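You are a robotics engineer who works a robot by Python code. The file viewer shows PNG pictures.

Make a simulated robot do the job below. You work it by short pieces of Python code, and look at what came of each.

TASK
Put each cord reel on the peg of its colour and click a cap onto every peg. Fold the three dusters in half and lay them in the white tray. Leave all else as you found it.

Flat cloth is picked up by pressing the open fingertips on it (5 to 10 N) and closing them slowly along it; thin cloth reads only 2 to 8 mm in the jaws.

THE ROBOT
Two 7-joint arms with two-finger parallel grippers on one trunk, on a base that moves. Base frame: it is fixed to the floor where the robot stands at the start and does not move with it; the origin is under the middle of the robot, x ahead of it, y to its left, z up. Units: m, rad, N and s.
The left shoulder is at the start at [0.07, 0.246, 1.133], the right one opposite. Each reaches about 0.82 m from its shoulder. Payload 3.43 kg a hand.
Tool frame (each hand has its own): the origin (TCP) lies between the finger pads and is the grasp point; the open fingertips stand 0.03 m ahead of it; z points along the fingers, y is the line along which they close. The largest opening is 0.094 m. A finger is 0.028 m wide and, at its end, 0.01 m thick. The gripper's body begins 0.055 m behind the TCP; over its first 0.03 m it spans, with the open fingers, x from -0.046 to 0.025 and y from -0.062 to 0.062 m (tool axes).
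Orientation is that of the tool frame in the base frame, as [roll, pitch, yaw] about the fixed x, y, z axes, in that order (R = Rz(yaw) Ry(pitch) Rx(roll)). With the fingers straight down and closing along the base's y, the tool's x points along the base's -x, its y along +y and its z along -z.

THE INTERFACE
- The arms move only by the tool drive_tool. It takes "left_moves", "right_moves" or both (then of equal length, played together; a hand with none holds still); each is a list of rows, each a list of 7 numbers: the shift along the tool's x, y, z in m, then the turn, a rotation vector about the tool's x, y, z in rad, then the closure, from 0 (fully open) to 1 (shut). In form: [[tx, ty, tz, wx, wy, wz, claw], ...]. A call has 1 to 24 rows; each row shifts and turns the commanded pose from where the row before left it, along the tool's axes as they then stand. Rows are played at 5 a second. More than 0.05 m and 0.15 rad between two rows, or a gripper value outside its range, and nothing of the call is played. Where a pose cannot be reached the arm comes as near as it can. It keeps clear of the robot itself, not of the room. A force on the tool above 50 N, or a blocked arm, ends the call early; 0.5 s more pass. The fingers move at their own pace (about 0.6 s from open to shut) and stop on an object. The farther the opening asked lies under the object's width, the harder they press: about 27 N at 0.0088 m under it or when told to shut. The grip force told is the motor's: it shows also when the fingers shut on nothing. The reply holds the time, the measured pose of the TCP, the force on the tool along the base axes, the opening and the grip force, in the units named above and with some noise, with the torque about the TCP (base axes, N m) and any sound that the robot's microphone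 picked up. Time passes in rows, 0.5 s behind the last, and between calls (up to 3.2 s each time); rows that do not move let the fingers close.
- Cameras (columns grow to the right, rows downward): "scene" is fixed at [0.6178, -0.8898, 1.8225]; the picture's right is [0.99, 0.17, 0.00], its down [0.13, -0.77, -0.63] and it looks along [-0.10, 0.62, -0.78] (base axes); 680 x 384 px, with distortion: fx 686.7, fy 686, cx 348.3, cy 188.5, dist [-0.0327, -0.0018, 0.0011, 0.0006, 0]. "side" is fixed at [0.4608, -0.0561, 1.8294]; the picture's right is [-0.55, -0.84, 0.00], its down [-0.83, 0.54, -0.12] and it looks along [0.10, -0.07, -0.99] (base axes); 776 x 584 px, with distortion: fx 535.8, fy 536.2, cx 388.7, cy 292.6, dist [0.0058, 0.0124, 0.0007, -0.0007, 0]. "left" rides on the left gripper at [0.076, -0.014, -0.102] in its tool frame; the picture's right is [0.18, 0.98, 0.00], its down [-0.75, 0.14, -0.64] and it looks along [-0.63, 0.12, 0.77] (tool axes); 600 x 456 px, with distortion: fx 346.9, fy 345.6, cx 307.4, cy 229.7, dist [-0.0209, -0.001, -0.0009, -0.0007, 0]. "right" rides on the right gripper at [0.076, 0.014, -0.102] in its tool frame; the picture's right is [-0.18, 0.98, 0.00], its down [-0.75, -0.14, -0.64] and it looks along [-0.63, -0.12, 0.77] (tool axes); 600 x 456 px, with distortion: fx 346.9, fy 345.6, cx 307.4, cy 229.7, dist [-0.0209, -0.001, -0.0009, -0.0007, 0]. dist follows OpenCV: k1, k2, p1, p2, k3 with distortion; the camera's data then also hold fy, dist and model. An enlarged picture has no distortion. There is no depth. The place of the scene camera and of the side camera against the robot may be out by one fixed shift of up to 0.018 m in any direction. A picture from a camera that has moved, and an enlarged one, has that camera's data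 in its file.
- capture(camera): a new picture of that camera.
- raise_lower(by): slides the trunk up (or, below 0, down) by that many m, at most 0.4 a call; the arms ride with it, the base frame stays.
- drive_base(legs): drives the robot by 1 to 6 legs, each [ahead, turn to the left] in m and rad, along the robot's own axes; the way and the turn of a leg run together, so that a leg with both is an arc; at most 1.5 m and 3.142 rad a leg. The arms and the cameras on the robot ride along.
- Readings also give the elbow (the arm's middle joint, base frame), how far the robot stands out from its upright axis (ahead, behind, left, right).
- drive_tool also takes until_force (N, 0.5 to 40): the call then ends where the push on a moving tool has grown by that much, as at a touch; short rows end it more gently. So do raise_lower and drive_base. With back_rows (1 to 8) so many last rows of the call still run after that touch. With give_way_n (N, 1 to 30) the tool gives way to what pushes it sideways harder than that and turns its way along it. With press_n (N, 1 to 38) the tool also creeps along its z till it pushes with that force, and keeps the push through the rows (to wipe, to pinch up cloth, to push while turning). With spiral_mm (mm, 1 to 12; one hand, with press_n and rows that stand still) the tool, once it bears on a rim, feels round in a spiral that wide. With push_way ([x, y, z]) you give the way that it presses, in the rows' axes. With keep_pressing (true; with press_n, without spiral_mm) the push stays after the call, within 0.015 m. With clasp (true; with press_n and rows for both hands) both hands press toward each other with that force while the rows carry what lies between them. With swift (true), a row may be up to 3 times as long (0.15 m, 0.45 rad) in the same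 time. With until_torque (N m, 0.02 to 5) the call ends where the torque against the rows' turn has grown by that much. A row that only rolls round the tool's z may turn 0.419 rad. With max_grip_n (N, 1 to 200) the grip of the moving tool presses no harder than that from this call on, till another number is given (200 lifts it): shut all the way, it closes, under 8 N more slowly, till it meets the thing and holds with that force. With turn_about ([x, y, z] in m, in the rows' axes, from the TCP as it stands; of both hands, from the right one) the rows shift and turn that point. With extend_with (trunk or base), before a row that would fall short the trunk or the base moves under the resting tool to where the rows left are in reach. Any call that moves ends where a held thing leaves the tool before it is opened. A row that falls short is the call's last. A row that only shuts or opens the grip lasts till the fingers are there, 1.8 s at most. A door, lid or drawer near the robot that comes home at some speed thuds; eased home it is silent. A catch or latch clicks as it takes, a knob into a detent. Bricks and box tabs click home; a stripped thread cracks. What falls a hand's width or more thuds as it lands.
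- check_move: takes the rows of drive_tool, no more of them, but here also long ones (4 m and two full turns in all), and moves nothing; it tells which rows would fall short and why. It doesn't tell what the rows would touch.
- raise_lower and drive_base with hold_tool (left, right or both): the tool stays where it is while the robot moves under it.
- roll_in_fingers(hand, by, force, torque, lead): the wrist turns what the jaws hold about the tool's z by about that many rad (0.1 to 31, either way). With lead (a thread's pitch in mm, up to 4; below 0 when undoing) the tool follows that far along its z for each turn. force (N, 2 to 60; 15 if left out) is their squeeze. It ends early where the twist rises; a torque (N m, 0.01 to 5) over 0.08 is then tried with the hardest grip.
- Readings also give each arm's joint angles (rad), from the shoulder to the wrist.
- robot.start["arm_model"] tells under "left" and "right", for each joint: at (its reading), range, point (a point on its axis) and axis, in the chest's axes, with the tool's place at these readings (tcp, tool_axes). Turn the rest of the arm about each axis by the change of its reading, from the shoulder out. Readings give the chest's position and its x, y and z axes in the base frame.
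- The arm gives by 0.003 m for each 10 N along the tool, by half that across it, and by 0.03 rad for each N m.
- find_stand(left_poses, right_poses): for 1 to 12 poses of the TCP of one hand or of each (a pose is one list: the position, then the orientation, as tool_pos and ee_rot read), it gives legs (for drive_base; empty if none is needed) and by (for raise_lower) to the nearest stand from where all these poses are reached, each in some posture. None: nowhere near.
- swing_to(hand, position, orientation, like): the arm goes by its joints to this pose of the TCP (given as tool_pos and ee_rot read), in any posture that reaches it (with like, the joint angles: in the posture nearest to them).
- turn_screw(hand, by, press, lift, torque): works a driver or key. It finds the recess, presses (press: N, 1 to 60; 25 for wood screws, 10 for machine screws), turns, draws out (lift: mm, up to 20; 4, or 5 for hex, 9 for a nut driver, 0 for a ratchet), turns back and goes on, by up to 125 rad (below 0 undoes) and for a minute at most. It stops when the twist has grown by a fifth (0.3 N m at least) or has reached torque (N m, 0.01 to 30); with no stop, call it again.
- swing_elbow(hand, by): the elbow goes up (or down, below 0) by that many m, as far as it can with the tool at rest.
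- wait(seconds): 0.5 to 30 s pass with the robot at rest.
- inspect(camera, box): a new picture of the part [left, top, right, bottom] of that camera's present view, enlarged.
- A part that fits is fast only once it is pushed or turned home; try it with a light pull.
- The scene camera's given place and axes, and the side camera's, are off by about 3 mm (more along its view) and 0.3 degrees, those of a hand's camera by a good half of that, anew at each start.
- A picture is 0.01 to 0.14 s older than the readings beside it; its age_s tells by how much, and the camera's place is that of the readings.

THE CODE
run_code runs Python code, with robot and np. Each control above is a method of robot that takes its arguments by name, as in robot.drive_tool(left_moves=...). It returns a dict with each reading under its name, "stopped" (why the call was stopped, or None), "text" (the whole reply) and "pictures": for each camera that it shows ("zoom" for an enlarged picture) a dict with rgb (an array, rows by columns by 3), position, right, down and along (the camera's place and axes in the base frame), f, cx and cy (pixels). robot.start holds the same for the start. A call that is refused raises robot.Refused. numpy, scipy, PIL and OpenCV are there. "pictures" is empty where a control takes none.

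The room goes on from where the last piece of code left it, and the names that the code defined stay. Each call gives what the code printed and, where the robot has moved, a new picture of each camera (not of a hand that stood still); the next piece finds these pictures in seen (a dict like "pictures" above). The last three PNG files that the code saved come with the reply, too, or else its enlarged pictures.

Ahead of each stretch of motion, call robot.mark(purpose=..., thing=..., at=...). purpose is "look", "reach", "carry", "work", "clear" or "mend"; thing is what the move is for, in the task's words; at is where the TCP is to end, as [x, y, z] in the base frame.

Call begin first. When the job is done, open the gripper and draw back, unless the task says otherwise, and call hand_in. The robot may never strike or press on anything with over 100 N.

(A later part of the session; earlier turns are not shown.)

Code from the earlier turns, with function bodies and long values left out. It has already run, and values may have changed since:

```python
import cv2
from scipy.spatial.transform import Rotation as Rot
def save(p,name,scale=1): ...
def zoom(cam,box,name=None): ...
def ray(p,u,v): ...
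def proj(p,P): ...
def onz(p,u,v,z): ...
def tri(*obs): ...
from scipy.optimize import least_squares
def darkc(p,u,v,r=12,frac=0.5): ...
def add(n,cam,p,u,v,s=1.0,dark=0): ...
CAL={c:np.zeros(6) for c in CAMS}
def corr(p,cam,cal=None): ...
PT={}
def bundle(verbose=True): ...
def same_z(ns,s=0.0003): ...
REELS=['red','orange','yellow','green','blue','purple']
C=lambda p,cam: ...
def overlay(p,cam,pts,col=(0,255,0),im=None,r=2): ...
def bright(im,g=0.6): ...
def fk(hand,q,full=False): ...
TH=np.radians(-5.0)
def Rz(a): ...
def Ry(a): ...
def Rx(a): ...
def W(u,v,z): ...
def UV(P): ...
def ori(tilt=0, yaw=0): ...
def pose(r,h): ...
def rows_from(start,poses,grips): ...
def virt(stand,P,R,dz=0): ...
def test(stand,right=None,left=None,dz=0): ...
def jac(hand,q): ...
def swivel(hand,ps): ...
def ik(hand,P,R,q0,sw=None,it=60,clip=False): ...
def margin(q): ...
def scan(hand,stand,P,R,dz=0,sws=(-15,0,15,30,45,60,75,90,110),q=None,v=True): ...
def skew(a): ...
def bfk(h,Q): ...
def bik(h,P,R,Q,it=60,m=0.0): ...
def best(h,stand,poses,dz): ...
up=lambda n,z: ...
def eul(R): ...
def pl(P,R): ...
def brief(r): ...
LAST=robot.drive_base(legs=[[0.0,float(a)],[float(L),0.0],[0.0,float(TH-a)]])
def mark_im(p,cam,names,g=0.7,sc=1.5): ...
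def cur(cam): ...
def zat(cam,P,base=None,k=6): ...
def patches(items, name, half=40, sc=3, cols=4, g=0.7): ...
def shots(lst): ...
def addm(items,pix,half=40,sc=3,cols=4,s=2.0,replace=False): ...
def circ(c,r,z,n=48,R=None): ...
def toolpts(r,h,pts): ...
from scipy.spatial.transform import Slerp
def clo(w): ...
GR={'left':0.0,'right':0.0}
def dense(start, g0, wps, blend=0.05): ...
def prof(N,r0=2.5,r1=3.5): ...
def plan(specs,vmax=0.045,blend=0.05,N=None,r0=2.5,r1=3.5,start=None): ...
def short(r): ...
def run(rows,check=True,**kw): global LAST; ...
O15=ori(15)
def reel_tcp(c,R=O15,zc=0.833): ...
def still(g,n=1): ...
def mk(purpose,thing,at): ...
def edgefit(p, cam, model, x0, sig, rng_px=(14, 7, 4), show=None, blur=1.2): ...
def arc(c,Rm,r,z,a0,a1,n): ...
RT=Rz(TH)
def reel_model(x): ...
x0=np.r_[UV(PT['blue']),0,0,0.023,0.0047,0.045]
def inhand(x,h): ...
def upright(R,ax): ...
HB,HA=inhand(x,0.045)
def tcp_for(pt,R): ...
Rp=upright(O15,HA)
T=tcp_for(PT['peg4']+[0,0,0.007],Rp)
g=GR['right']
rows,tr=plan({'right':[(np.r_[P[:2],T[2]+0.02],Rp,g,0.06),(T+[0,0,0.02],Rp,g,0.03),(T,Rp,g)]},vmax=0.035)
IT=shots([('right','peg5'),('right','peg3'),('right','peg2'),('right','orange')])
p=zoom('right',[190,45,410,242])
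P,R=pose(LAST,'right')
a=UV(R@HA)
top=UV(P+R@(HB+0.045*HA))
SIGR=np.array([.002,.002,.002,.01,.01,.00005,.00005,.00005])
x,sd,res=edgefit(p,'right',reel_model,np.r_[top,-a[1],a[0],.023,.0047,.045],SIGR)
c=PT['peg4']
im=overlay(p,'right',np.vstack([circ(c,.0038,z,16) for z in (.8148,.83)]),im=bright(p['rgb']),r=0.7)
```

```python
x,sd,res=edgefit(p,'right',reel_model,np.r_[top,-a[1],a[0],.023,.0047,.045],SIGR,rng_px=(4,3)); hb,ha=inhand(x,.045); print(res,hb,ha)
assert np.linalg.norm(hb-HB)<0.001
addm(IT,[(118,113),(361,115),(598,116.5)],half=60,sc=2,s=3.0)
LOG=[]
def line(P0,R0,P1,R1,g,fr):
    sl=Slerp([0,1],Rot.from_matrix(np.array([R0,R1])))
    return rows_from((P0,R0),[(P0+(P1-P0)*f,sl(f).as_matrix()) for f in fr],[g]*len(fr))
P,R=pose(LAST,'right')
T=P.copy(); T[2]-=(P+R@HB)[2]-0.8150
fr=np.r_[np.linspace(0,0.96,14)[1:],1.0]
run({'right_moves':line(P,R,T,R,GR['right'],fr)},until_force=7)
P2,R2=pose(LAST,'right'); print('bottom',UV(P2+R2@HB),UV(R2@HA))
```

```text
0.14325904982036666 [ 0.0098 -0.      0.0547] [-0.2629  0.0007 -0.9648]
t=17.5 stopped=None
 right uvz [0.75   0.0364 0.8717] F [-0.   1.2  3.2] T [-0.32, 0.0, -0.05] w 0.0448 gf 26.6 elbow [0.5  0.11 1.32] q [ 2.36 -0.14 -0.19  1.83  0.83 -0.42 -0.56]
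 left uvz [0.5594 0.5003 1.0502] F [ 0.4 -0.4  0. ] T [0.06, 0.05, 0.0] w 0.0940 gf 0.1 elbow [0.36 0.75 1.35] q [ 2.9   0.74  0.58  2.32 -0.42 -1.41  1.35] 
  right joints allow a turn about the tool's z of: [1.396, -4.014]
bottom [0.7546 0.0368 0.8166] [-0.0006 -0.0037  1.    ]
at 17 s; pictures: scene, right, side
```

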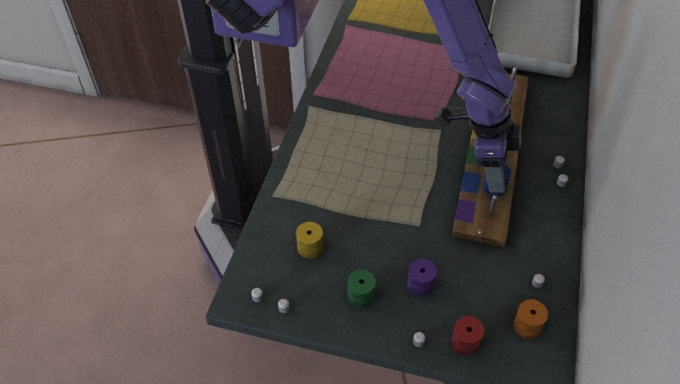

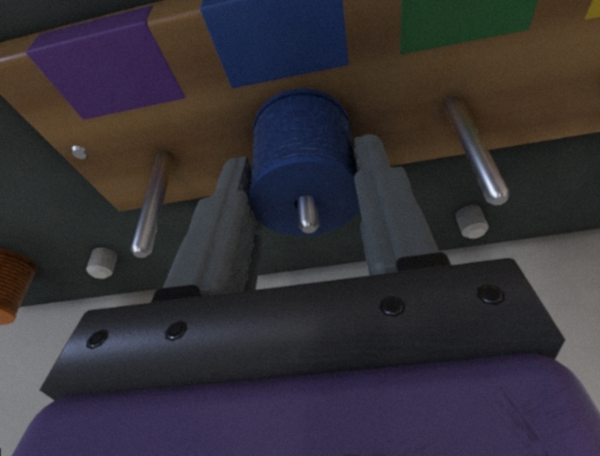

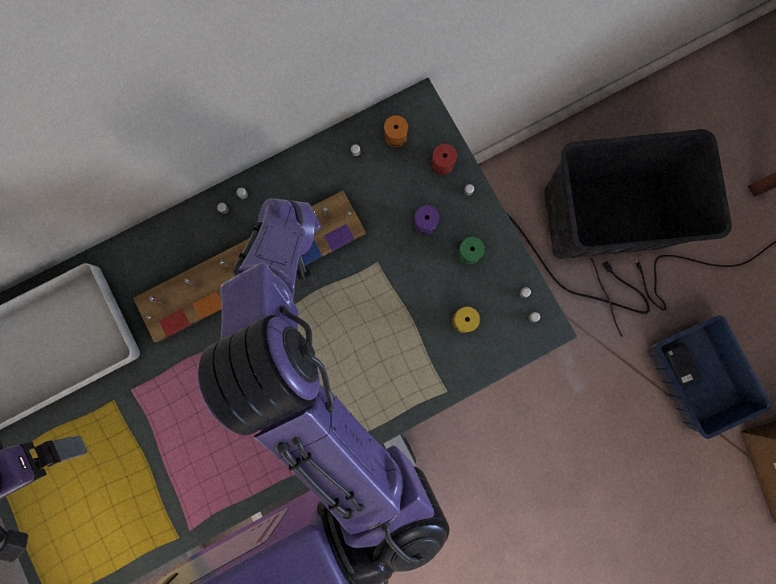

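```python
def tipfit(cam,n,base=None,r=0.00235):
    p=zat(cam,PT[n],base)
    if p is None: return None
    m=lambda x:[arc(x,np.eye(3),r,0,0,345,24)]
    c=corr(p,cam); o=np.array(c['position']); 
    x,sd,res=edgefit(p,cam,m,PT[n],np.array([.001,.001,.001]),rng_px=(9,5))
    return p,x,res
base=cur('right'); IT=[]
for n in ('peg5','peg4','peg3'):
    p,x,res=tipfit('right',n,base); q=proj(corr(p,'right'),x); print(n,q-proj(corr(p,'right'),PT[n]),res); IT.append((n,'right',p,x))
patches(IT,'m1.png',half=80,sc=2,cols=3)
```

```text
peg5 [-0.7707 -1.4271] 0.3791430332670679
peg4 [ 0.9372 -0.7909] 0.19567330637079136
peg3 [ 2.3575 -1.0965] 0.2331755006561429
at 17 s; pictures: m1.png
```

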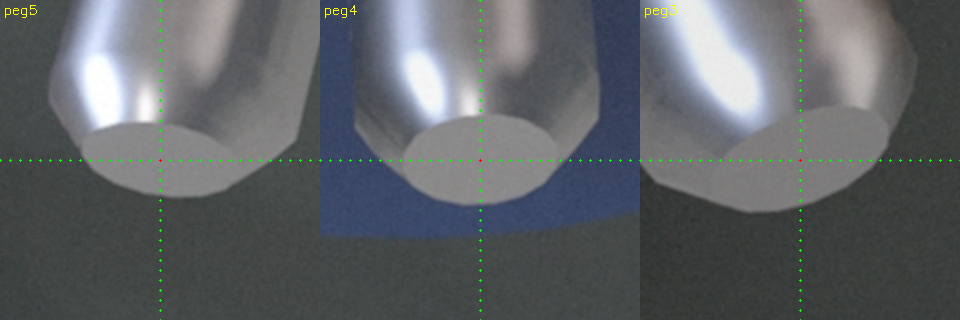

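```python
for n,cam,p,x in IT: add(n,cam,p,*proj(corr(p,cam),x),4.0)
def err(T,R,h='right'):
    P,Rm=pose(LAST,h); e=(UV(P-T)*1000,UV(Rot.from_matrix(Rm@R.T).as_rotvec())*1000); LOG.append(e); print('  err mm',np.round(e[0],1),'mrad',np.round(e[1],1))
def pick_reel(n,prev,R=O15,via=[],zt=0.94):
    P,R0=pose(LAST,'right'); G=reel_tcp(PT[n],R,0.8335); w0=0.055
    mk('clear',prev+' cord reel',np.r_[P[:2],zt])
    run({'right_moves':still(clo(w0))},check=False)
    GR['right']=clo(w0); P,R0=pose(LAST,'right')
    wps=[(np.r_[P[:2],zt+0.01],R0,clo(w0),0.035)]+via+[(np.r_[G[:2],zt-0.01],R,clo(0.07),0.05),(G,R,clo(0.066))]
    rows,tr=plan({'right':wps},vmax=0.042)
    rows['right_moves']+=still(clo(0.066))+still(clo(0.03))
    mk('reach',n+' cord reel',G)
    run(rows); err(G,R)
def meas_reel(n,show=None):
    global HB,HA
    base=cur('right'); u,v=proj(corr(base,'right'),PT[n]-[0,0,0.02]); p=zoom('right',[int(u-110),int(v-85),int(u+110),int(v+82)])
    P,R=pose(LAST,'right'); x0=np.r_[UV(PT[n]),0,0,.023,.0047,.045]; x0[1]=UV(P)[1]
    x,sd,res=edgefit(p,'right',reel_model,x0,np.array([.002,.001,.0005,.01,.01,.00002,.00002,.00002]),rng_px=(9,5,3),show=show)
    HB,HA=inhand(x,.045); print(n,'top',x[:5],'was',UV(PT[n]),'res %.2f'%res,'HB',HB,'HA',HA)
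    return res
pick_reel('purple','blue')
meas_reel('purple','a.png')
```

```text
t=18.2 stopped=None
 right uvz [0.7498 0.0367 0.8691] F [0.1 1.6 0.4] T [-0.25, 0.05, -0.04] w 0.0544 gf 0.1 elbow [0.5  0.11 1.32] q [ 2.36 -0.14 -0.19  1.83  0.83 -0.42 -0.56]
 left uvz [0.5597 0.5    1.0501] F [ 0.  -0.2  0. ] T [0.03, -0.01, -0.01] w 0.0940 gf 0.1 elbow [0.36 0.75 1.35] q [ 2.9   0.74  0.58  2.32 -0.42 -1.41  1.35] 
  left_mean force: [0.22, -0.37, 0.13] 
  right_mean force: [-0.06, 1.78, 1.52] 
  right joints allow a turn about the tool's z of: [1.396, -4.014]
t=21.7 stopped=None
 right uvz [ 0.653  -0.1972  0.8529] F [-0.1  2.   0.4] T [-0.27, 0.04, -0.06] w 0.0436 gf 26.7 elbow [ 0.46 -0.07  1.31] q [ 2.46  0.47 -0.52  1.82  0.63 -0.41 -1.06]
 left uvz [0.5598 0.4999 1.0501] F [0.6 0.2 0.2] T [-0.02, 0.07, 0.0] w 0.0940 gf 0.1 elbow [0.36 0.75 1.35] q [ 2.9   0.74  0.58  2.32 -0.42 -1.41  1.35] 
  left_mean force: [0.3, 0.29, 0.41] 
  right_mean force: [0.25, 1.75, 0.14] 
  right joints allow a turn about the tool's z of: [4.363, -3.316]
  err mm [-0.1 -0.7 -0.4] mrad [-0.4 -2.2 -3.4]
purple top [ 0.6586 -0.1971  0.8438  0.0004  0.0004] was [ 0.6584 -0.1965  0.8436] res 0.17 HB [0.0087 0.0002 0.0537] HA [-0.2613 -0.0008 -0.9653]
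at 22 s; pictures: scene, right, side, a.png
```

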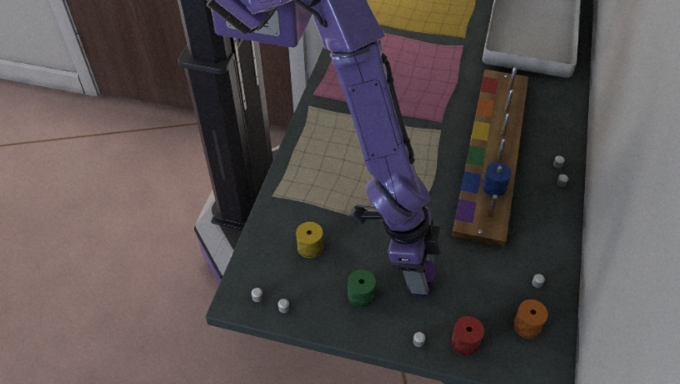

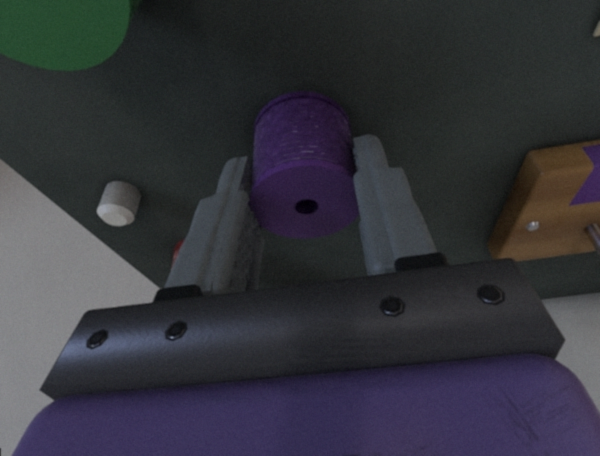

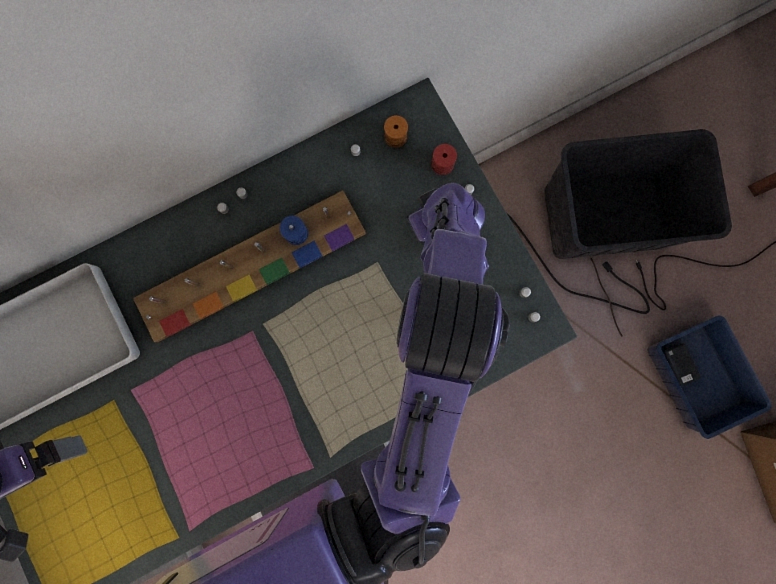

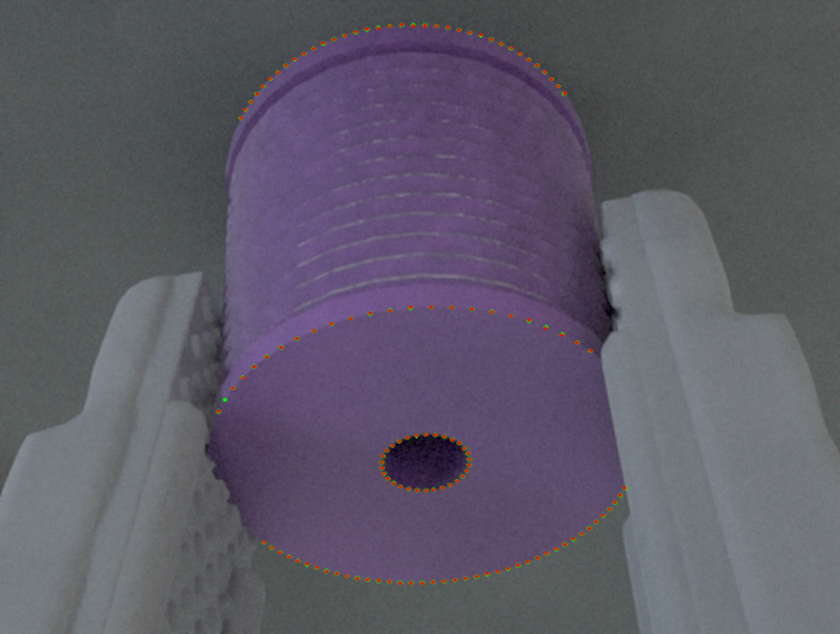

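```python
PEG={'red':'peg0','orange':'peg1','yellow':'peg2','green':'peg3','blue':'peg4','purple':'peg5'}
def held():
    P,R=pose(LAST,'right'); return P+R@HB,R@HA
def place_reel(n,Rn=O15,via=[],seat=0.8160):
    peg=PT[PEG[n]]; Rp=upright(Rn,HA); T=tcp_for(peg+[0,0,0.006],Rp); g=GR['right']
    P,R=pose(LAST,'right')
    wps=[(np.r_[P[:2],T[2]+0.02],R,g,0.055)]+[(v,Rp,g,0.08) for v in via]+[(T+[0,0,0.022],Rp,g,0.03),(T,Rp,g)]
    rows,tr=plan({'right':wps},vmax=0.042)
    mk('carry',n+' cord reel',T-[0,0,0.064])
    run(rows); err(T,Rp)
    b,a=held(); d=(peg-b)*[1,1,0]; print('  off',UV(d)*1000,'axis',UV(a))
    if LAST['stopped'] or np.linalg.norm(d)>0.0025 or LAST['right_grip_width']<0.04: return False
    P,R=pose(LAST,'right'); P1=P+d-[0,0,0.003]; P2=P+d-[0,0,b[2]-seat]
    poses=[(P1+(P2-P1)*f,R) for f in np.r_[np.linspace(0,0.96,13),1.0]]
    run({'right_moves':rows_from((P,R),poses,[g]*len(poses))},until_force=7)
    b,a=held(); print('  bottom',UV(b),UV(a))
    return b[2]<0.8185
print(place_reel('purple'))
```

```text
t=24.2 stopped=None
 right uvz [ 0.7486 -0.0327  0.9348] F [ 0.1  1.5 -0.1] T [-0.24, 0.06, -0.04] w 0.0436 gf 26.7 elbow [0.48 0.08 1.35] q [ 2.48 -0.07 -0.33  1.82  0.78 -0.61 -0.56]
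 left uvz [0.5598 0.4999 1.0501] F [0.5 0.1 0.6] T [-0.01, 0.05, 0.0] w 0.0940 gf 0.0 elbow [0.36 0.75 1.35] q [ 2.9   0.74  0.58  2.32 -0.41 -1.41  1.35] 
  right joints allow a turn about the tool's z of: [2.443, -3.84]
  err mm [-0.3  0.4 -0. ] mrad [-2.7  2.4  2.7]
  off [ 0.4411 -0.2382  0.    ] axis [0.0024 0.0027 1.    ]
t=27.6 stopped=None
 right uvz [ 0.7491 -0.0329  0.8708] F [0.9 1.4 2.6] T [-0.21, 0.1, -0.05] w 0.0436 gf 27.9 elbow [0.51 0.06 1.31] q [ 2.34  0.01 -0.28  1.78  0.77 -0.45 -0.66]
 left uvz [0.5595 0.5001 1.0502] F [ 0.4 -0.2  0.5] T [0.02, 0.04, 0.0] w 0.0940 gf 0.1 elbow [0.36 0.75 1.35] q [ 2.9   0.74  0.58  2.32 -0.41 -1.41  1.35] 
  right joints allow a turn about the tool's z of: [3.84, -3.84]
  bottom [ 0.7548 -0.0329  0.8167] [0.0004 0.0027 1.    ]
True
at 28 s; pictures: scene, right, side
```

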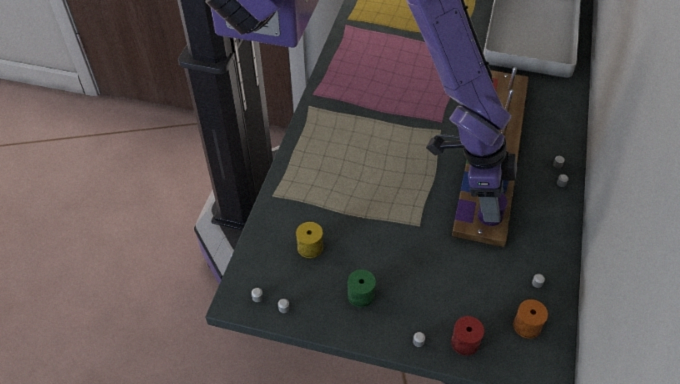

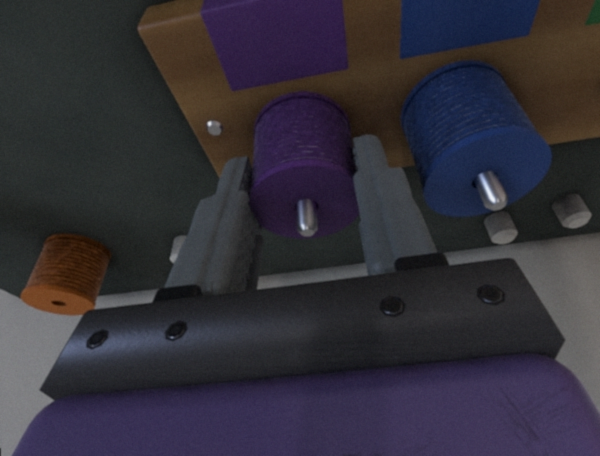

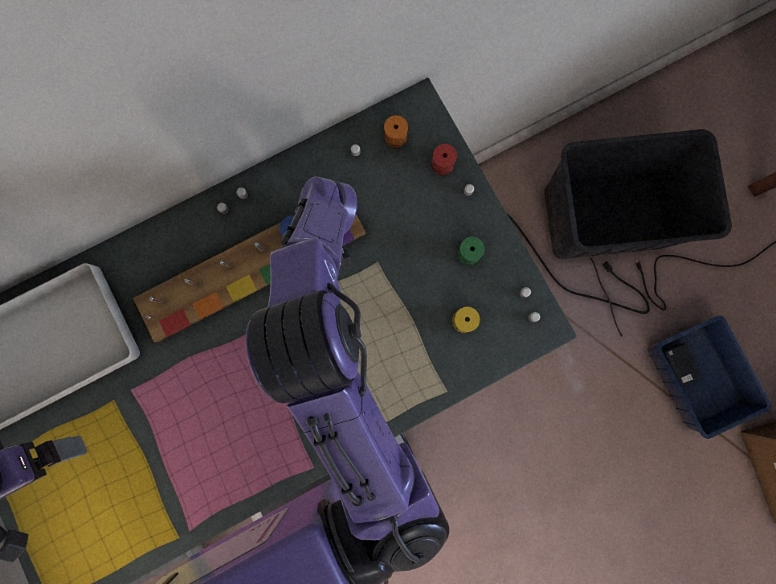

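```python
def short(r):
    s='t=%.1f stopped=%s'%(r['time'],r['stopped'])
    for h in SHOW:
        s+='\n %s uvz %s F %s T %s w %.4f gf %.1f elbow %s q %s'%(h,UV(r[h+'_tool_pos']),np.round(UV(r[h+'_ft_force']),1),np.round(UV(r[h+'_ft_torque']),2),r[h+'_grip_width'],r[h+'_grip_force'],np.round(UV(r[h+'_elbow']),3),np.round(r[h+'_joint angles'],2))
    known=('time','left_','right_','trunk travel','robot x','stands out','chest','left joints allow','right joints allow')
    ex=[l for l in r['text'].split('\n') if not l.startswith(known) or any(l.startswith(h+'_mean') for h in SHOW)]
    print(s,*(['\n  '+e for e in ex]))
SHOW=['right']
O5=ori(5); O0=ori(0)
pick_reel('green','purple',R=O5)
res=meas_reel('green','a.png')
if res<0.4 and LAST['right_grip_width']>0.04: print(place_reel('green',O5))
```

```text
t=28.1 stopped=None
 right uvz [ 0.7492 -0.0329  0.8695] F [0.3 1.7 0.5] T [-0.24  0.08 -0.04] w 0.0548 gf 0.0 elbow [0.507 0.057 1.313] q [ 2.34  0.02 -0.27  1.78  0.77 -0.44 -0.66] 
  right_mean force: [0.5, 1.41, 1.28]
t=31.8 stopped=None
 right uvz [ 0.5633 -0.2425  0.8541] F [-0.1  1.1  0.2] T [-0.16  0.03  0.  ] w 0.0448 gf 27.3 elbow [ 0.444 -0.082  1.319] q [ 2.51  0.48 -0.72  1.86  0.54 -0.57 -1.04] 
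  right_mean force: [0.33, 0.34, 0.15]
  err mm [-0.2 -0.1  0.2] mrad [5.6 0.3 0.2]
green top [ 0.5654 -0.2422  0.8436  0.0007  0.001 ] was [ 0.5652 -0.2424  0.8435] res 0.18 HB [0.0028 0.0001 0.0555] HA [-0.0879  0.0049 -0.9961]
t=35.6 stopped=None
 right uvz [0.7524 0.1075 0.9356] F [0.1 0.9 0.1] T [-0.13  0.02 -0.01] w 0.0448 gf 27.2 elbow [0.477 0.127 1.338] q [ 2.48 -0.2  -0.05  1.7   0.51 -0.83  0.09]
  err mm [ 0.2  0.7 -0.7] mrad [0.7 1.  2.2]
  off [-0.1444 -0.7793  0.    ] axis [ 0.001  -0.0007  1.    ]
t=38.9 stopped=None
 right uvz [0.7528 0.1069 0.8719] F [-0.8  0.9  1.2] T [-0.12  0.05 -0.01] w 0.0448 gf 27.2 elbow [0.507 0.125 1.306] q [ 2.33 -0.2  -0.05  1.67  0.48 -0.68  0.03]
  bottom [0.7549 0.1073 0.8164] [ 0.001  -0.0007  1.    ]
True
at 39 s; pictures: scene, right, side, a.png
```

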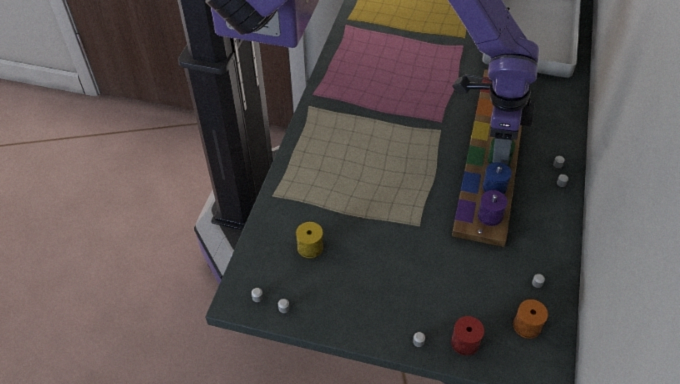

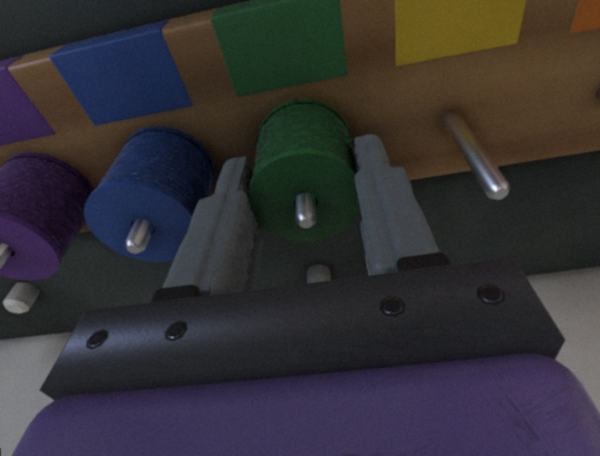

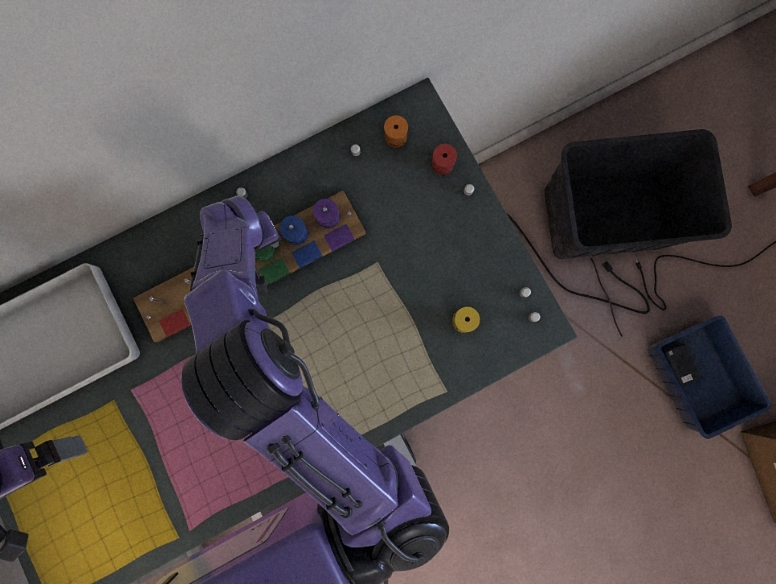

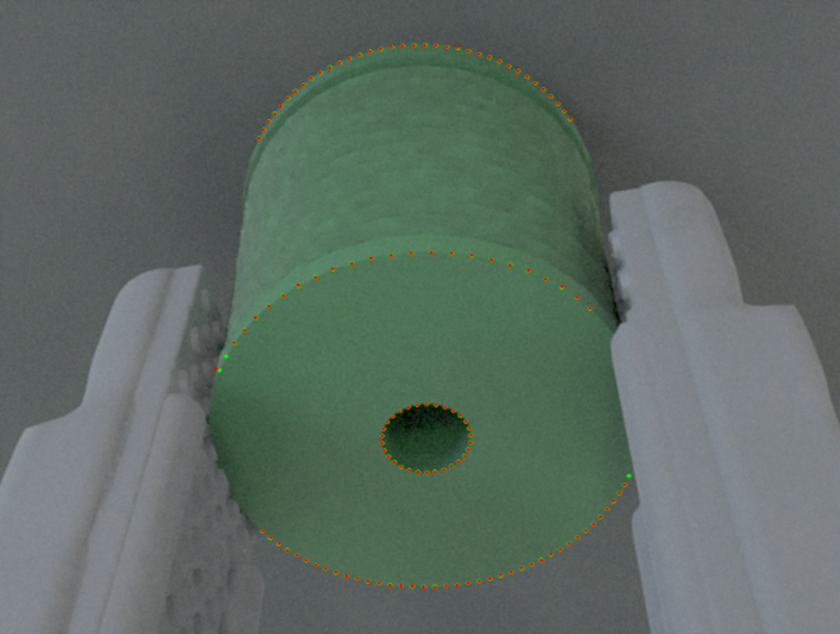

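```python
def note_pegs(ns):
    base=cur('right')
    for n in ns:
        o=tipfit('right',n,base)
        if o is None: continue
        p,x,res=o; q=proj(corr(p,'right'),x); d=q-proj(corr(p,'right'),PT[n]); print('  ',n,np.round(d,1),'px res %.2f'%res)
        if res<0.6: add(n,'right',p,*q,4.0)
note_pegs(['peg4','peg3','peg2'])
pick_reel('yellow','green',R=O0)
res=meas_reel('yellow','a.png')
if res<0.4 and LAST['right_grip_width']>0.04: print(place_reel('yellow',O0))
note_pegs(['peg3','peg2','peg1'])
```

```text
peg4 [-2.2 -5.6] px res 0.28
   peg3 [-0.6 -5.7] px res 0.15
   peg2 [ 2.3 -5.3] px res 0.23
t=39.5 stopped=None
 right uvz [0.7531 0.1069 0.8706] F [0.8 0.8 0.6] T [-0.11  0.13  0.01] w 0.0548 gf 0.0 elbow [0.507 0.125 1.305] q [ 2.32 -0.2  -0.05  1.67  0.48 -0.68  0.03] 
  right_mean force: [0.1, 0.59, 1.03]
t=43.8 stopped=None
 right uvz [ 0.4535 -0.1696  0.855 ] F [ 0.4  0.  -0.2] T [-0.05  0.08  0.  ] w 0.0436 gf 26.8 elbow [ 0.393 -0.072  1.361] q [ 2.75  0.43 -0.86  2.31  0.21 -0.3  -0.99] 
  right_mean force: [0.32, 0.27, -0.15]
  err mm [-0.8  0.3  1. ] mrad [ 0.4 -3.   1.7]
yellow top [ 0.454  -0.1694  0.8435  0.0005  0.0001] was [ 0.4543 -0.1699  0.8436] res 0.17 HB [-0.0003  0.0003  0.0565] HA [-0.0031 -0.0001 -1.    ]
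t=47.6 stopped=None
 right uvz [0.755  0.1762 0.9361] F [-0.5  0.1  0.1] T [-0.   -0.07  0.01] w 0.0436 gf 27.2 elbow [0.488 0.132 1.326] q [ 2.42 -0.2   0.11  1.56  0.37 -0.99  0.42]
  err mm [ 1.2 -0.6 -1.1] mrad [ 0.5  3.1 -1.3]
  off [-1.0431  0.5926  0.    ] axis [ 0.0031 -0.0005  1.    ]
t=50.9 stopped=None
 right uvz [0.754  0.1767 0.8734] F [-0.1  0.7  0. ] T [-0.09  0.01  0.  ] w 0.0436 gf 26.5 elbow [0.513 0.137 1.294] q [ 2.28 -0.22  0.09  1.53  0.33 -0.85  0.37]
  bottom [0.7543 0.177  0.8169] [ 0.0031 -0.0005  1.    ]
True
   peg3 [-0.5 -6.3] px res 0.26
   peg2 [-0.3 -5.6] px res 0.20
   peg1 [ 1.2 -5.5] px res 0.15
at 51 s; pictures: scene, right, side, a.png
```

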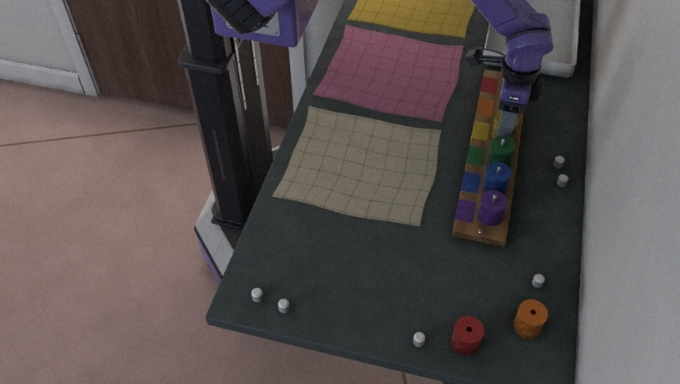

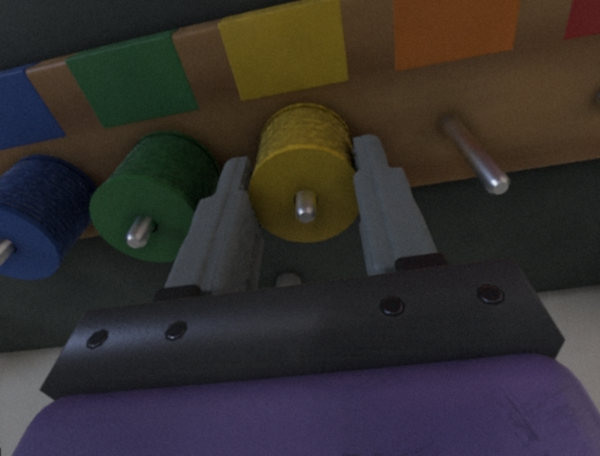

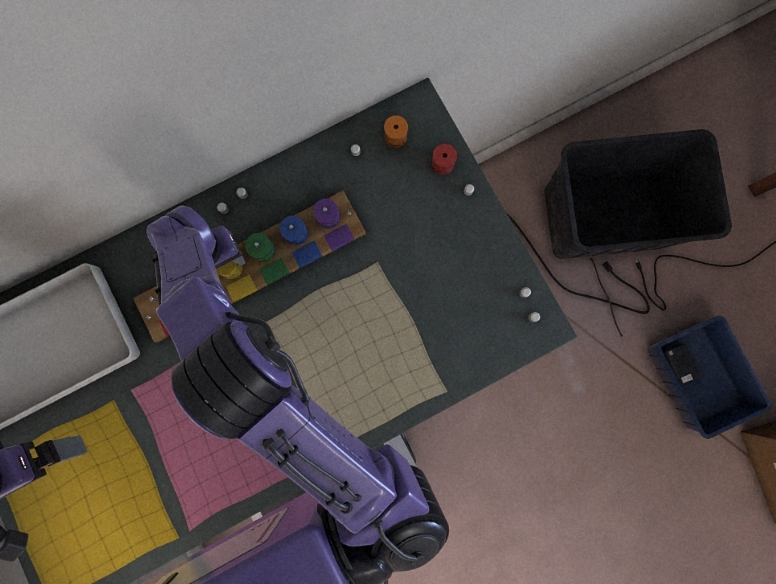

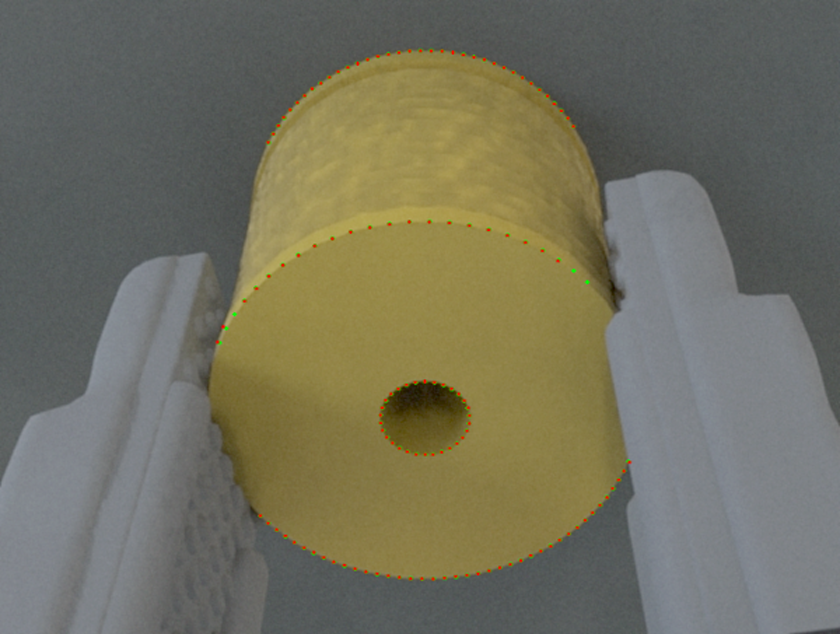

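```python
bundle(False); print(CAL['right'],{n:UV(PT[n]) for n in PT if n.startswith(('peg','red','ora'))})
pick_reel('orange','yellow',R=O15,zt=0.945)
res=meas_reel('orange','a.png')
if res<0.4 and LAST['right_grip_width']>0.04: print(place_reel('orange',O15))
note_pegs(['peg2','peg1','peg0'])
```

```text
[-0.0003 -0.001  -0.0032  0.0023  0.0003  0.0001] {'orange': array([ 0.8434, -0.229 ,  0.844 ]), 'peg0': array([0.7532, 0.317 , 0.8751]), 'peg1': array([0.7534, 0.247 , 0.8752]), 'peg2': array([0.7535, 0.1771, 0.8751]), 'peg3': array([0.7536, 0.1071, 0.8751]), 'peg4': array([0.7537, 0.0371, 0.8752]), 'peg5': array([ 0.7539, -0.0329,  0.8752]), 'red': array([ 0.7488, -0.2848,  0.844 ])}
t=51.5 stopped=None
 right uvz [0.7542 0.1767 0.8729] F [0.2 0.7 0.3] T [-0.09  0.04  0.  ] w 0.0548 gf 0.0 elbow [0.513 0.137 1.293] q [ 2.28 -0.22  0.09  1.53  0.33 -0.85  0.37] 
  right_mean force: [0.03, 0.93, 0.18]
t=55.7 stopped=None
 right uvz [ 0.8374 -0.2298  0.8538] F [-0.   1.3  0.5] T [-0.26 -0.   -0.05] w 0.0444 gf 27.1 elbow [ 0.519 -0.088  1.179] q [ 1.88  0.58 -0.01  0.79  0.23 -0.96 -0.3 ] 
  right_mean force: [0.2, 1.45, -0.03]
  err mm [-0.7 -0.8  0.5] mrad [-0.4  3.8 -0.4]
orange top [ 0.8432 -0.2298  0.844   0.0047  0.0035] was [ 0.8434 -0.229   0.844 ] res 0.22 HB [0.0085 0.0002 0.0544] HA [-0.2585 -0.0051 -0.966 ]
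t=59.7 stopped=None
 right uvz [0.7472 0.2473 0.9346] F [-0.3  1.3 -0.4] T [-0.18 -0.04 -0.02] w 0.0444 gf 27.5 elbow [0.464 0.154 1.341] q [ 2.52 -0.26  0.31  1.71 -0.01 -0.6   0.7 ]
  err mm [-0.4  0.3 -1.3] mrad [ 1.6 -3.5 -2.3]
  off [ 0.2443 -0.3249  0.    ] axis [-0.0035 -0.0016  1.    ]
t=62.9 stopped=None
 right uvz [0.7474 0.2468 0.8717] F [0.5 1.6 0.2] T [-0.23  0.04 -0.05] w 0.0444 gf 26.6 elbow [0.495 0.157 1.307] q [ 2.35 -0.27  0.29  1.68 -0.21 -0.47  0.8 ]
  bottom [0.7534 0.2468 0.817 ] [-0.0035 -0.0016  1.    ]
True
   peg2 [ 0.3 -0.8] px res 0.36
   peg1 [ 1.8 -1.9] px res 0.24
   peg0 [2.3 0.2] px res 0.26
at 63 s; pictures: scene, right, side, a.png
```

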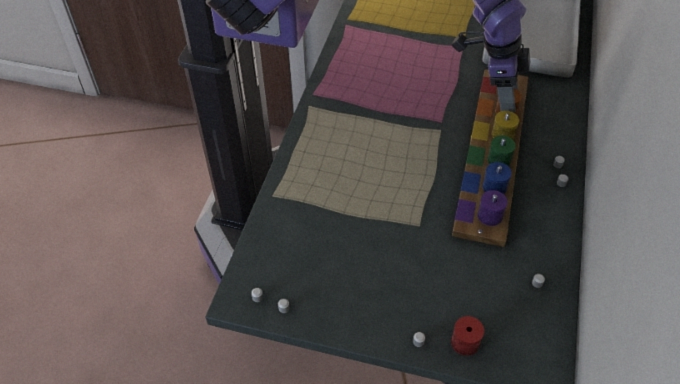

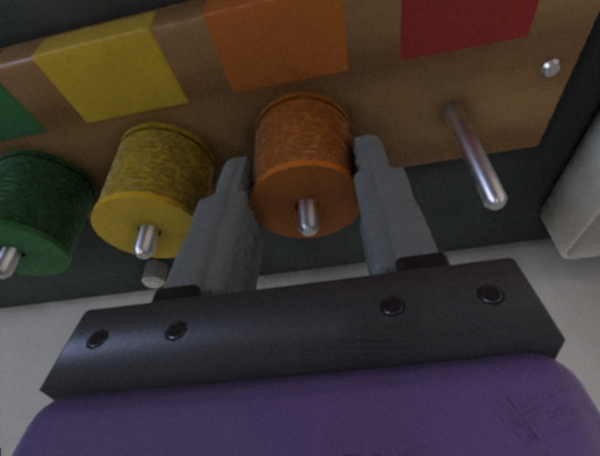

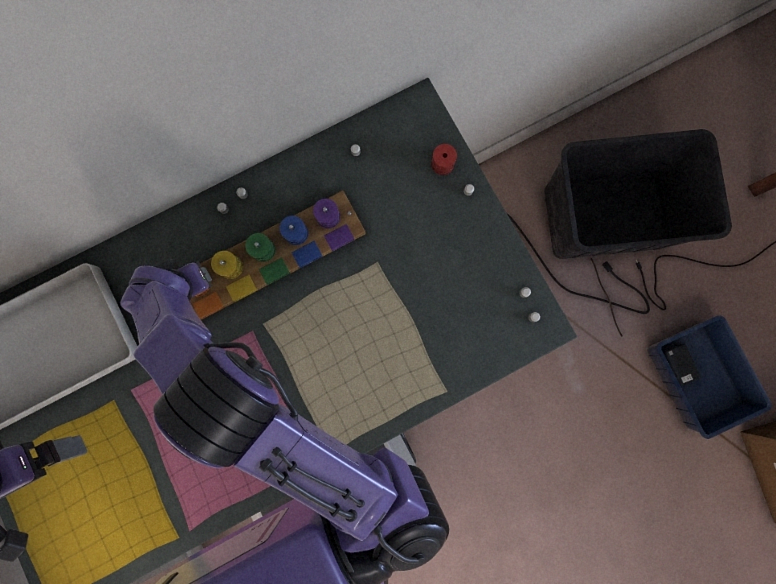

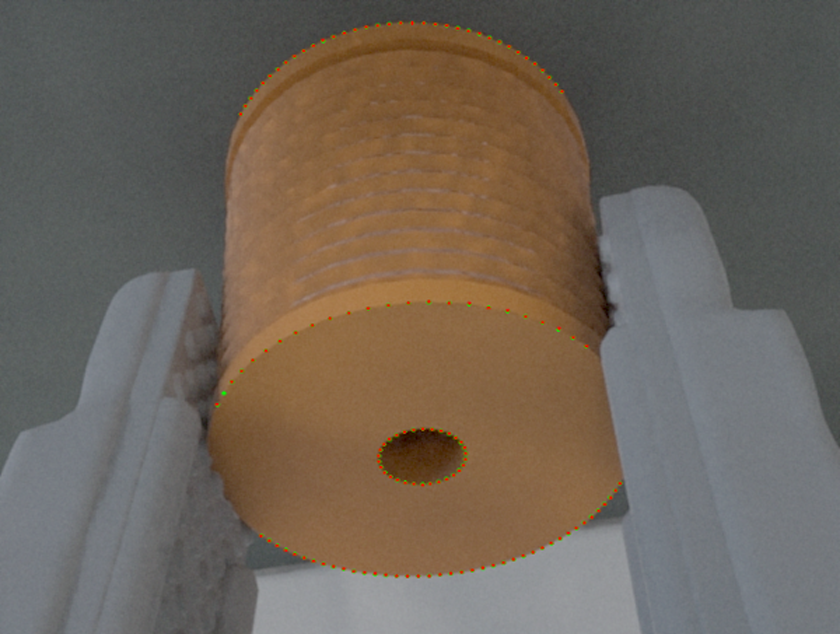

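```python
pick_reel('red','orange',R=O15,zt=0.945)
res=meas_reel('red','a.png')
if res<0.4 and LAST['right_grip_width']>0.04: print(place_reel('red',O15))
note_pegs(['peg1','peg0'])
```

```text
t=63.5 stopped=None
 right uvz [0.7476 0.2469 0.8703] F [ 0.2  1.1 -0.2] T [-0.17  0.03 -0.02] w 0.0552 gf 0.1 elbow [0.495 0.157 1.306] q [ 2.35 -0.28  0.29  1.68 -0.21 -0.47  0.8 ] 
  right_mean force: [0.41, 1.23, 0.43]
t=68.3 stopped=None
 right uvz [ 0.7447 -0.285   0.8556] F [-0.2  1.3  0.5] T [-0.27 -0.02 -0.04] w 0.0444 gf 26.5 elbow [ 0.435 -0.163  1.212] q [ 2.22  0.94  0.04  1.16 -0.33 -0.84 -0.25] 
  right_mean force: [-0.01, 1.4, -0.11]
  err mm [ 1.2 -0.2  2.3] mrad [-5.4 -0.2  3.2]
red top [ 0.7485 -0.285   0.844   0.      0.0015] was [ 0.7488 -0.2848  0.844 ] res 0.16 HB [0.011  0.0003 0.0556] HA [-0.2605 -0.0054 -0.9655]
t=73.0 stopped=None
 right uvz [0.7495 0.3172 0.9386] F [-0.   1.4 -0.2] T [-0.21  0.01 -0.04] w 0.0444 gf 27.5 elbow [0.483 0.156 1.322] q [ 2.41 -0.25  0.49  1.55 -0.27 -0.77  1.05]
  err mm [0.2 0.2 0.9] mrad [2.  1.5 3.7]
  off [-0.0722 -0.3211  0.    ] axis [ 0.0015 -0.002   1.    ]
t=76.5 stopped=None
 right uvz [0.7503 0.3169 0.8734] F [0.5 2.  1.4] T [-0.31  0.06 -0.07] w 0.0444 gf 27.4 elbow [0.514 0.154 1.283] q [ 2.24 -0.25  0.49  1.52 -0.52 -0.68  1.19]
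  bottom [0.7541 0.3169 0.8168] [ 0.0015 -0.      1.    ]
True
   peg1 [ 3.8 -0.8] px res 0.39
   peg0 [2.2 1.3] px res 0.17
at 77 s; pictures: scene, right, side, a.png
```

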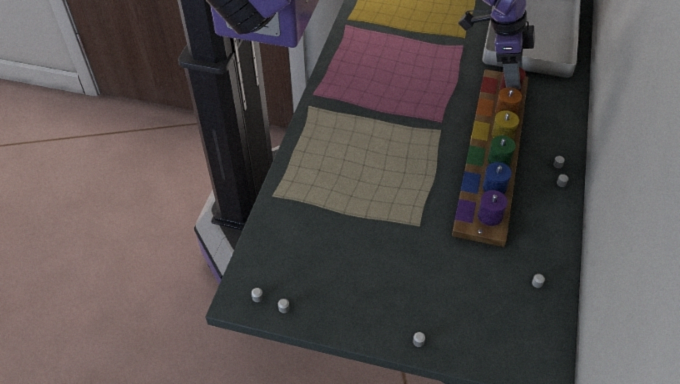

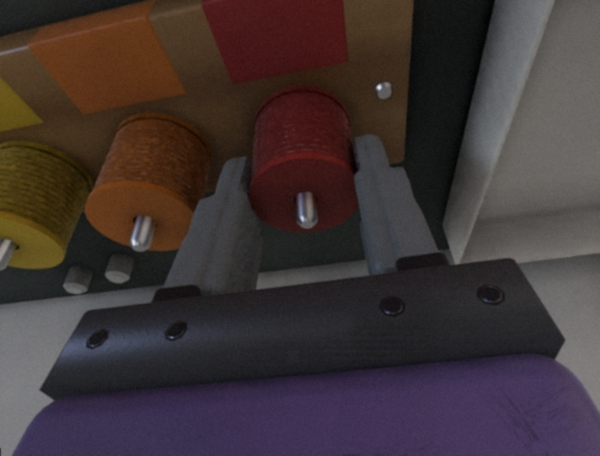

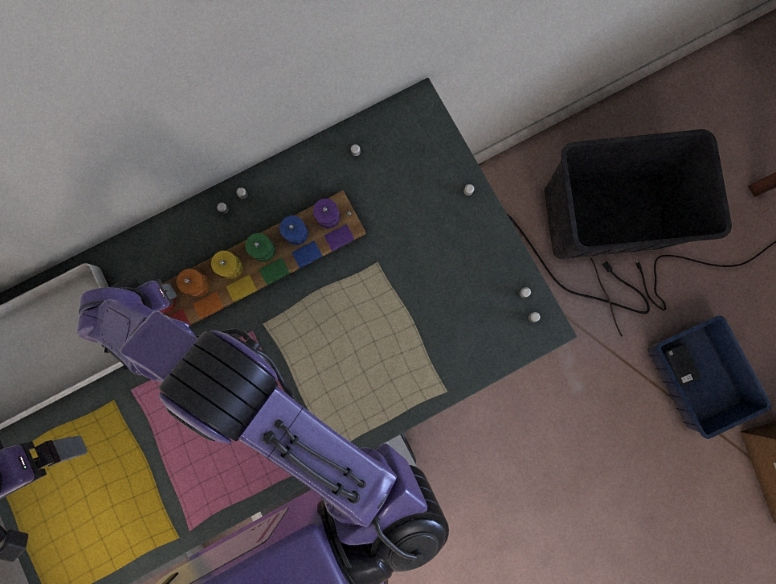

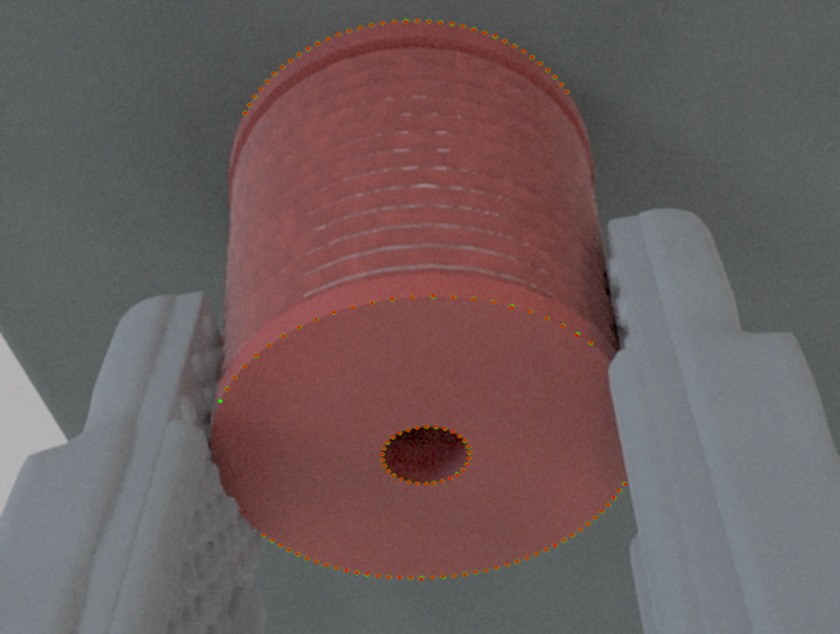

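```python
bundle(False); print(CAL['right'],{n:UV(PT[n]) for n in PT if n.startswith(('peg','cap'))})
ZT=float(np.mean([PT[n][2] for n in REELS])-0.045); print('table',ZT)
def cap_tcp(n,tilt):
    R=ori(tilt); a=np.radians(tilt)
    tip=np.r_[PT[n][:2],ZT+0.0025+0.014*np.sin(a)]+W(0.004*tilt/15,0,0)
    return tip-0.03*R[:,2],R
def pick_cap(n,tilt,prev,w0,zt=0.94):
    G,R=cap_tcp(n,tilt); P,R0=pose(LAST,'right')
    mk('clear',prev,np.r_[P[:2],zt])
    run({'right_moves':still(clo(w0))},check=False); P,R0=pose(LAST,'right')
    wps=[(np.r_[P[:2],zt+0.01],R0,clo(w0),0.03),(np.r_[G[:2],zt-0.005],R,clo(0.036),0.045),(G,R,clo(0.036))]
    rows,tr=plan({'right':wps},vmax=0.042,r1=4.5)
    rows['right_moves']+=still(clo(0.036))+still(clo(0.004))
    mk('reach','cap',G)
    run(rows); err(G,R)
def cap_model(x):
    c=W(*x[:3]); Rm=RT@Rot.from_rotvec([x[3],x[4],0]).as_matrix()
    return [arc(c,Rm,x[6],0,0,345,24),arc(c,Rm,x[5],-x[8],120,240,24),arc(c,Rm,x[5],-x[7],130,225,30)]
CAPD=np.array([.009,.0058,.018,.003])
def meas_cap(n,show=None,free=False):
    global HB,HA
    base=cur('right'); u,v=proj(corr(base,'right'),PT[n]-[0,0,0.008]); p=zoom('right',[int(u-56),int(v-42),int(u+56),int(v+43)])
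    P,R=pose(LAST,'right'); x0=np.r_[UV(PT[n]),0,0,CAPD]; x0[1]=UV(P)[1]
    s=0.0003 if free else 0.00001
    x,sd,res=edgefit(p,'right',cap_model,x0,np.array([.002,.001,.0003,.01,.01,s,s,s,s]),rng_px=(12,7,4),show=show)
    HB,HA=inhand(x,x[7]); print(n,'top',x,'was',UV(PT[n]),'res %.2f'%res,'HB',HB,'HA',HA)
    return x,res
pick_cap('capF',15,'red cord reel',0.055)
x,res=meas_cap('capF','a.png',True)
```

```text
[-0.0003 -0.001  -0.0032  0.0023  0.0003  0.0002] {'capA': array([ 0.3979, -0.2901,  0.8178]), 'capB': array([ 0.4468, -0.2989,  0.8178]), 'capC': array([ 0.675 , -0.3026,  0.8178]), 'capD': array([ 0.8522, -0.1431,  0.8179]), 'capE': array([0.8786, 0.0946, 0.8178]), 'capF': array([0.8686, 0.1412, 0.8179]), 'peg0': array([0.7533, 0.3171, 0.8751]), 'peg1': array([0.7535, 0.247 , 0.8751]), 'peg2': array([0.7535, 0.1771, 0.8751]), 'peg3': array([0.7536, 0.1071, 0.8751]), 'peg4': array([0.7537, 0.037 , 0.8751]), 'peg5': array([ 0.7539, -0.033 ,  0.8751])}
table 0.7989396714344805
t=77.1 stopped=None
 right uvz [0.7495 0.3167 0.8721] F [ 0.2  1.7 -0.4] T [-0.25  0.03 -0.05] w 0.0552 gf 0.1 elbow [0.513 0.155 1.283] q [ 2.24 -0.25  0.49  1.52 -0.51 -0.68  1.2 ] 
  right_mean force: [0.51, 1.83, 0.45]
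t=80.6 stopped=None
 right uvz [0.8661 0.1412 0.8338] F [ 0.1  1.2 -0.1] T [-0.18  0.01 -0.02] w 0.0168 gf 27.0 elbow [0.558 0.043 1.21 ] q [ 1.93  0.14  0.42  1.17 -0.56 -0.75  0.74] 
  right_mean force: [0.15, 1.38, -0.33]
  err mm [ 1.2  0.1 -0.2] mrad [ 3.5 -7.2  4.6]
capF top [ 0.8699  0.1409  0.818   0.0399 -0.0061  0.0092  0.0056  0.0189  0.0031] was [0.8686 0.1412 0.8179] res 0.38 HB [0.0055 0.0002 0.0345] HA [-0.2595 -0.0364 -0.9651]
at 81 s; pictures: scene, right, side, a.png
```

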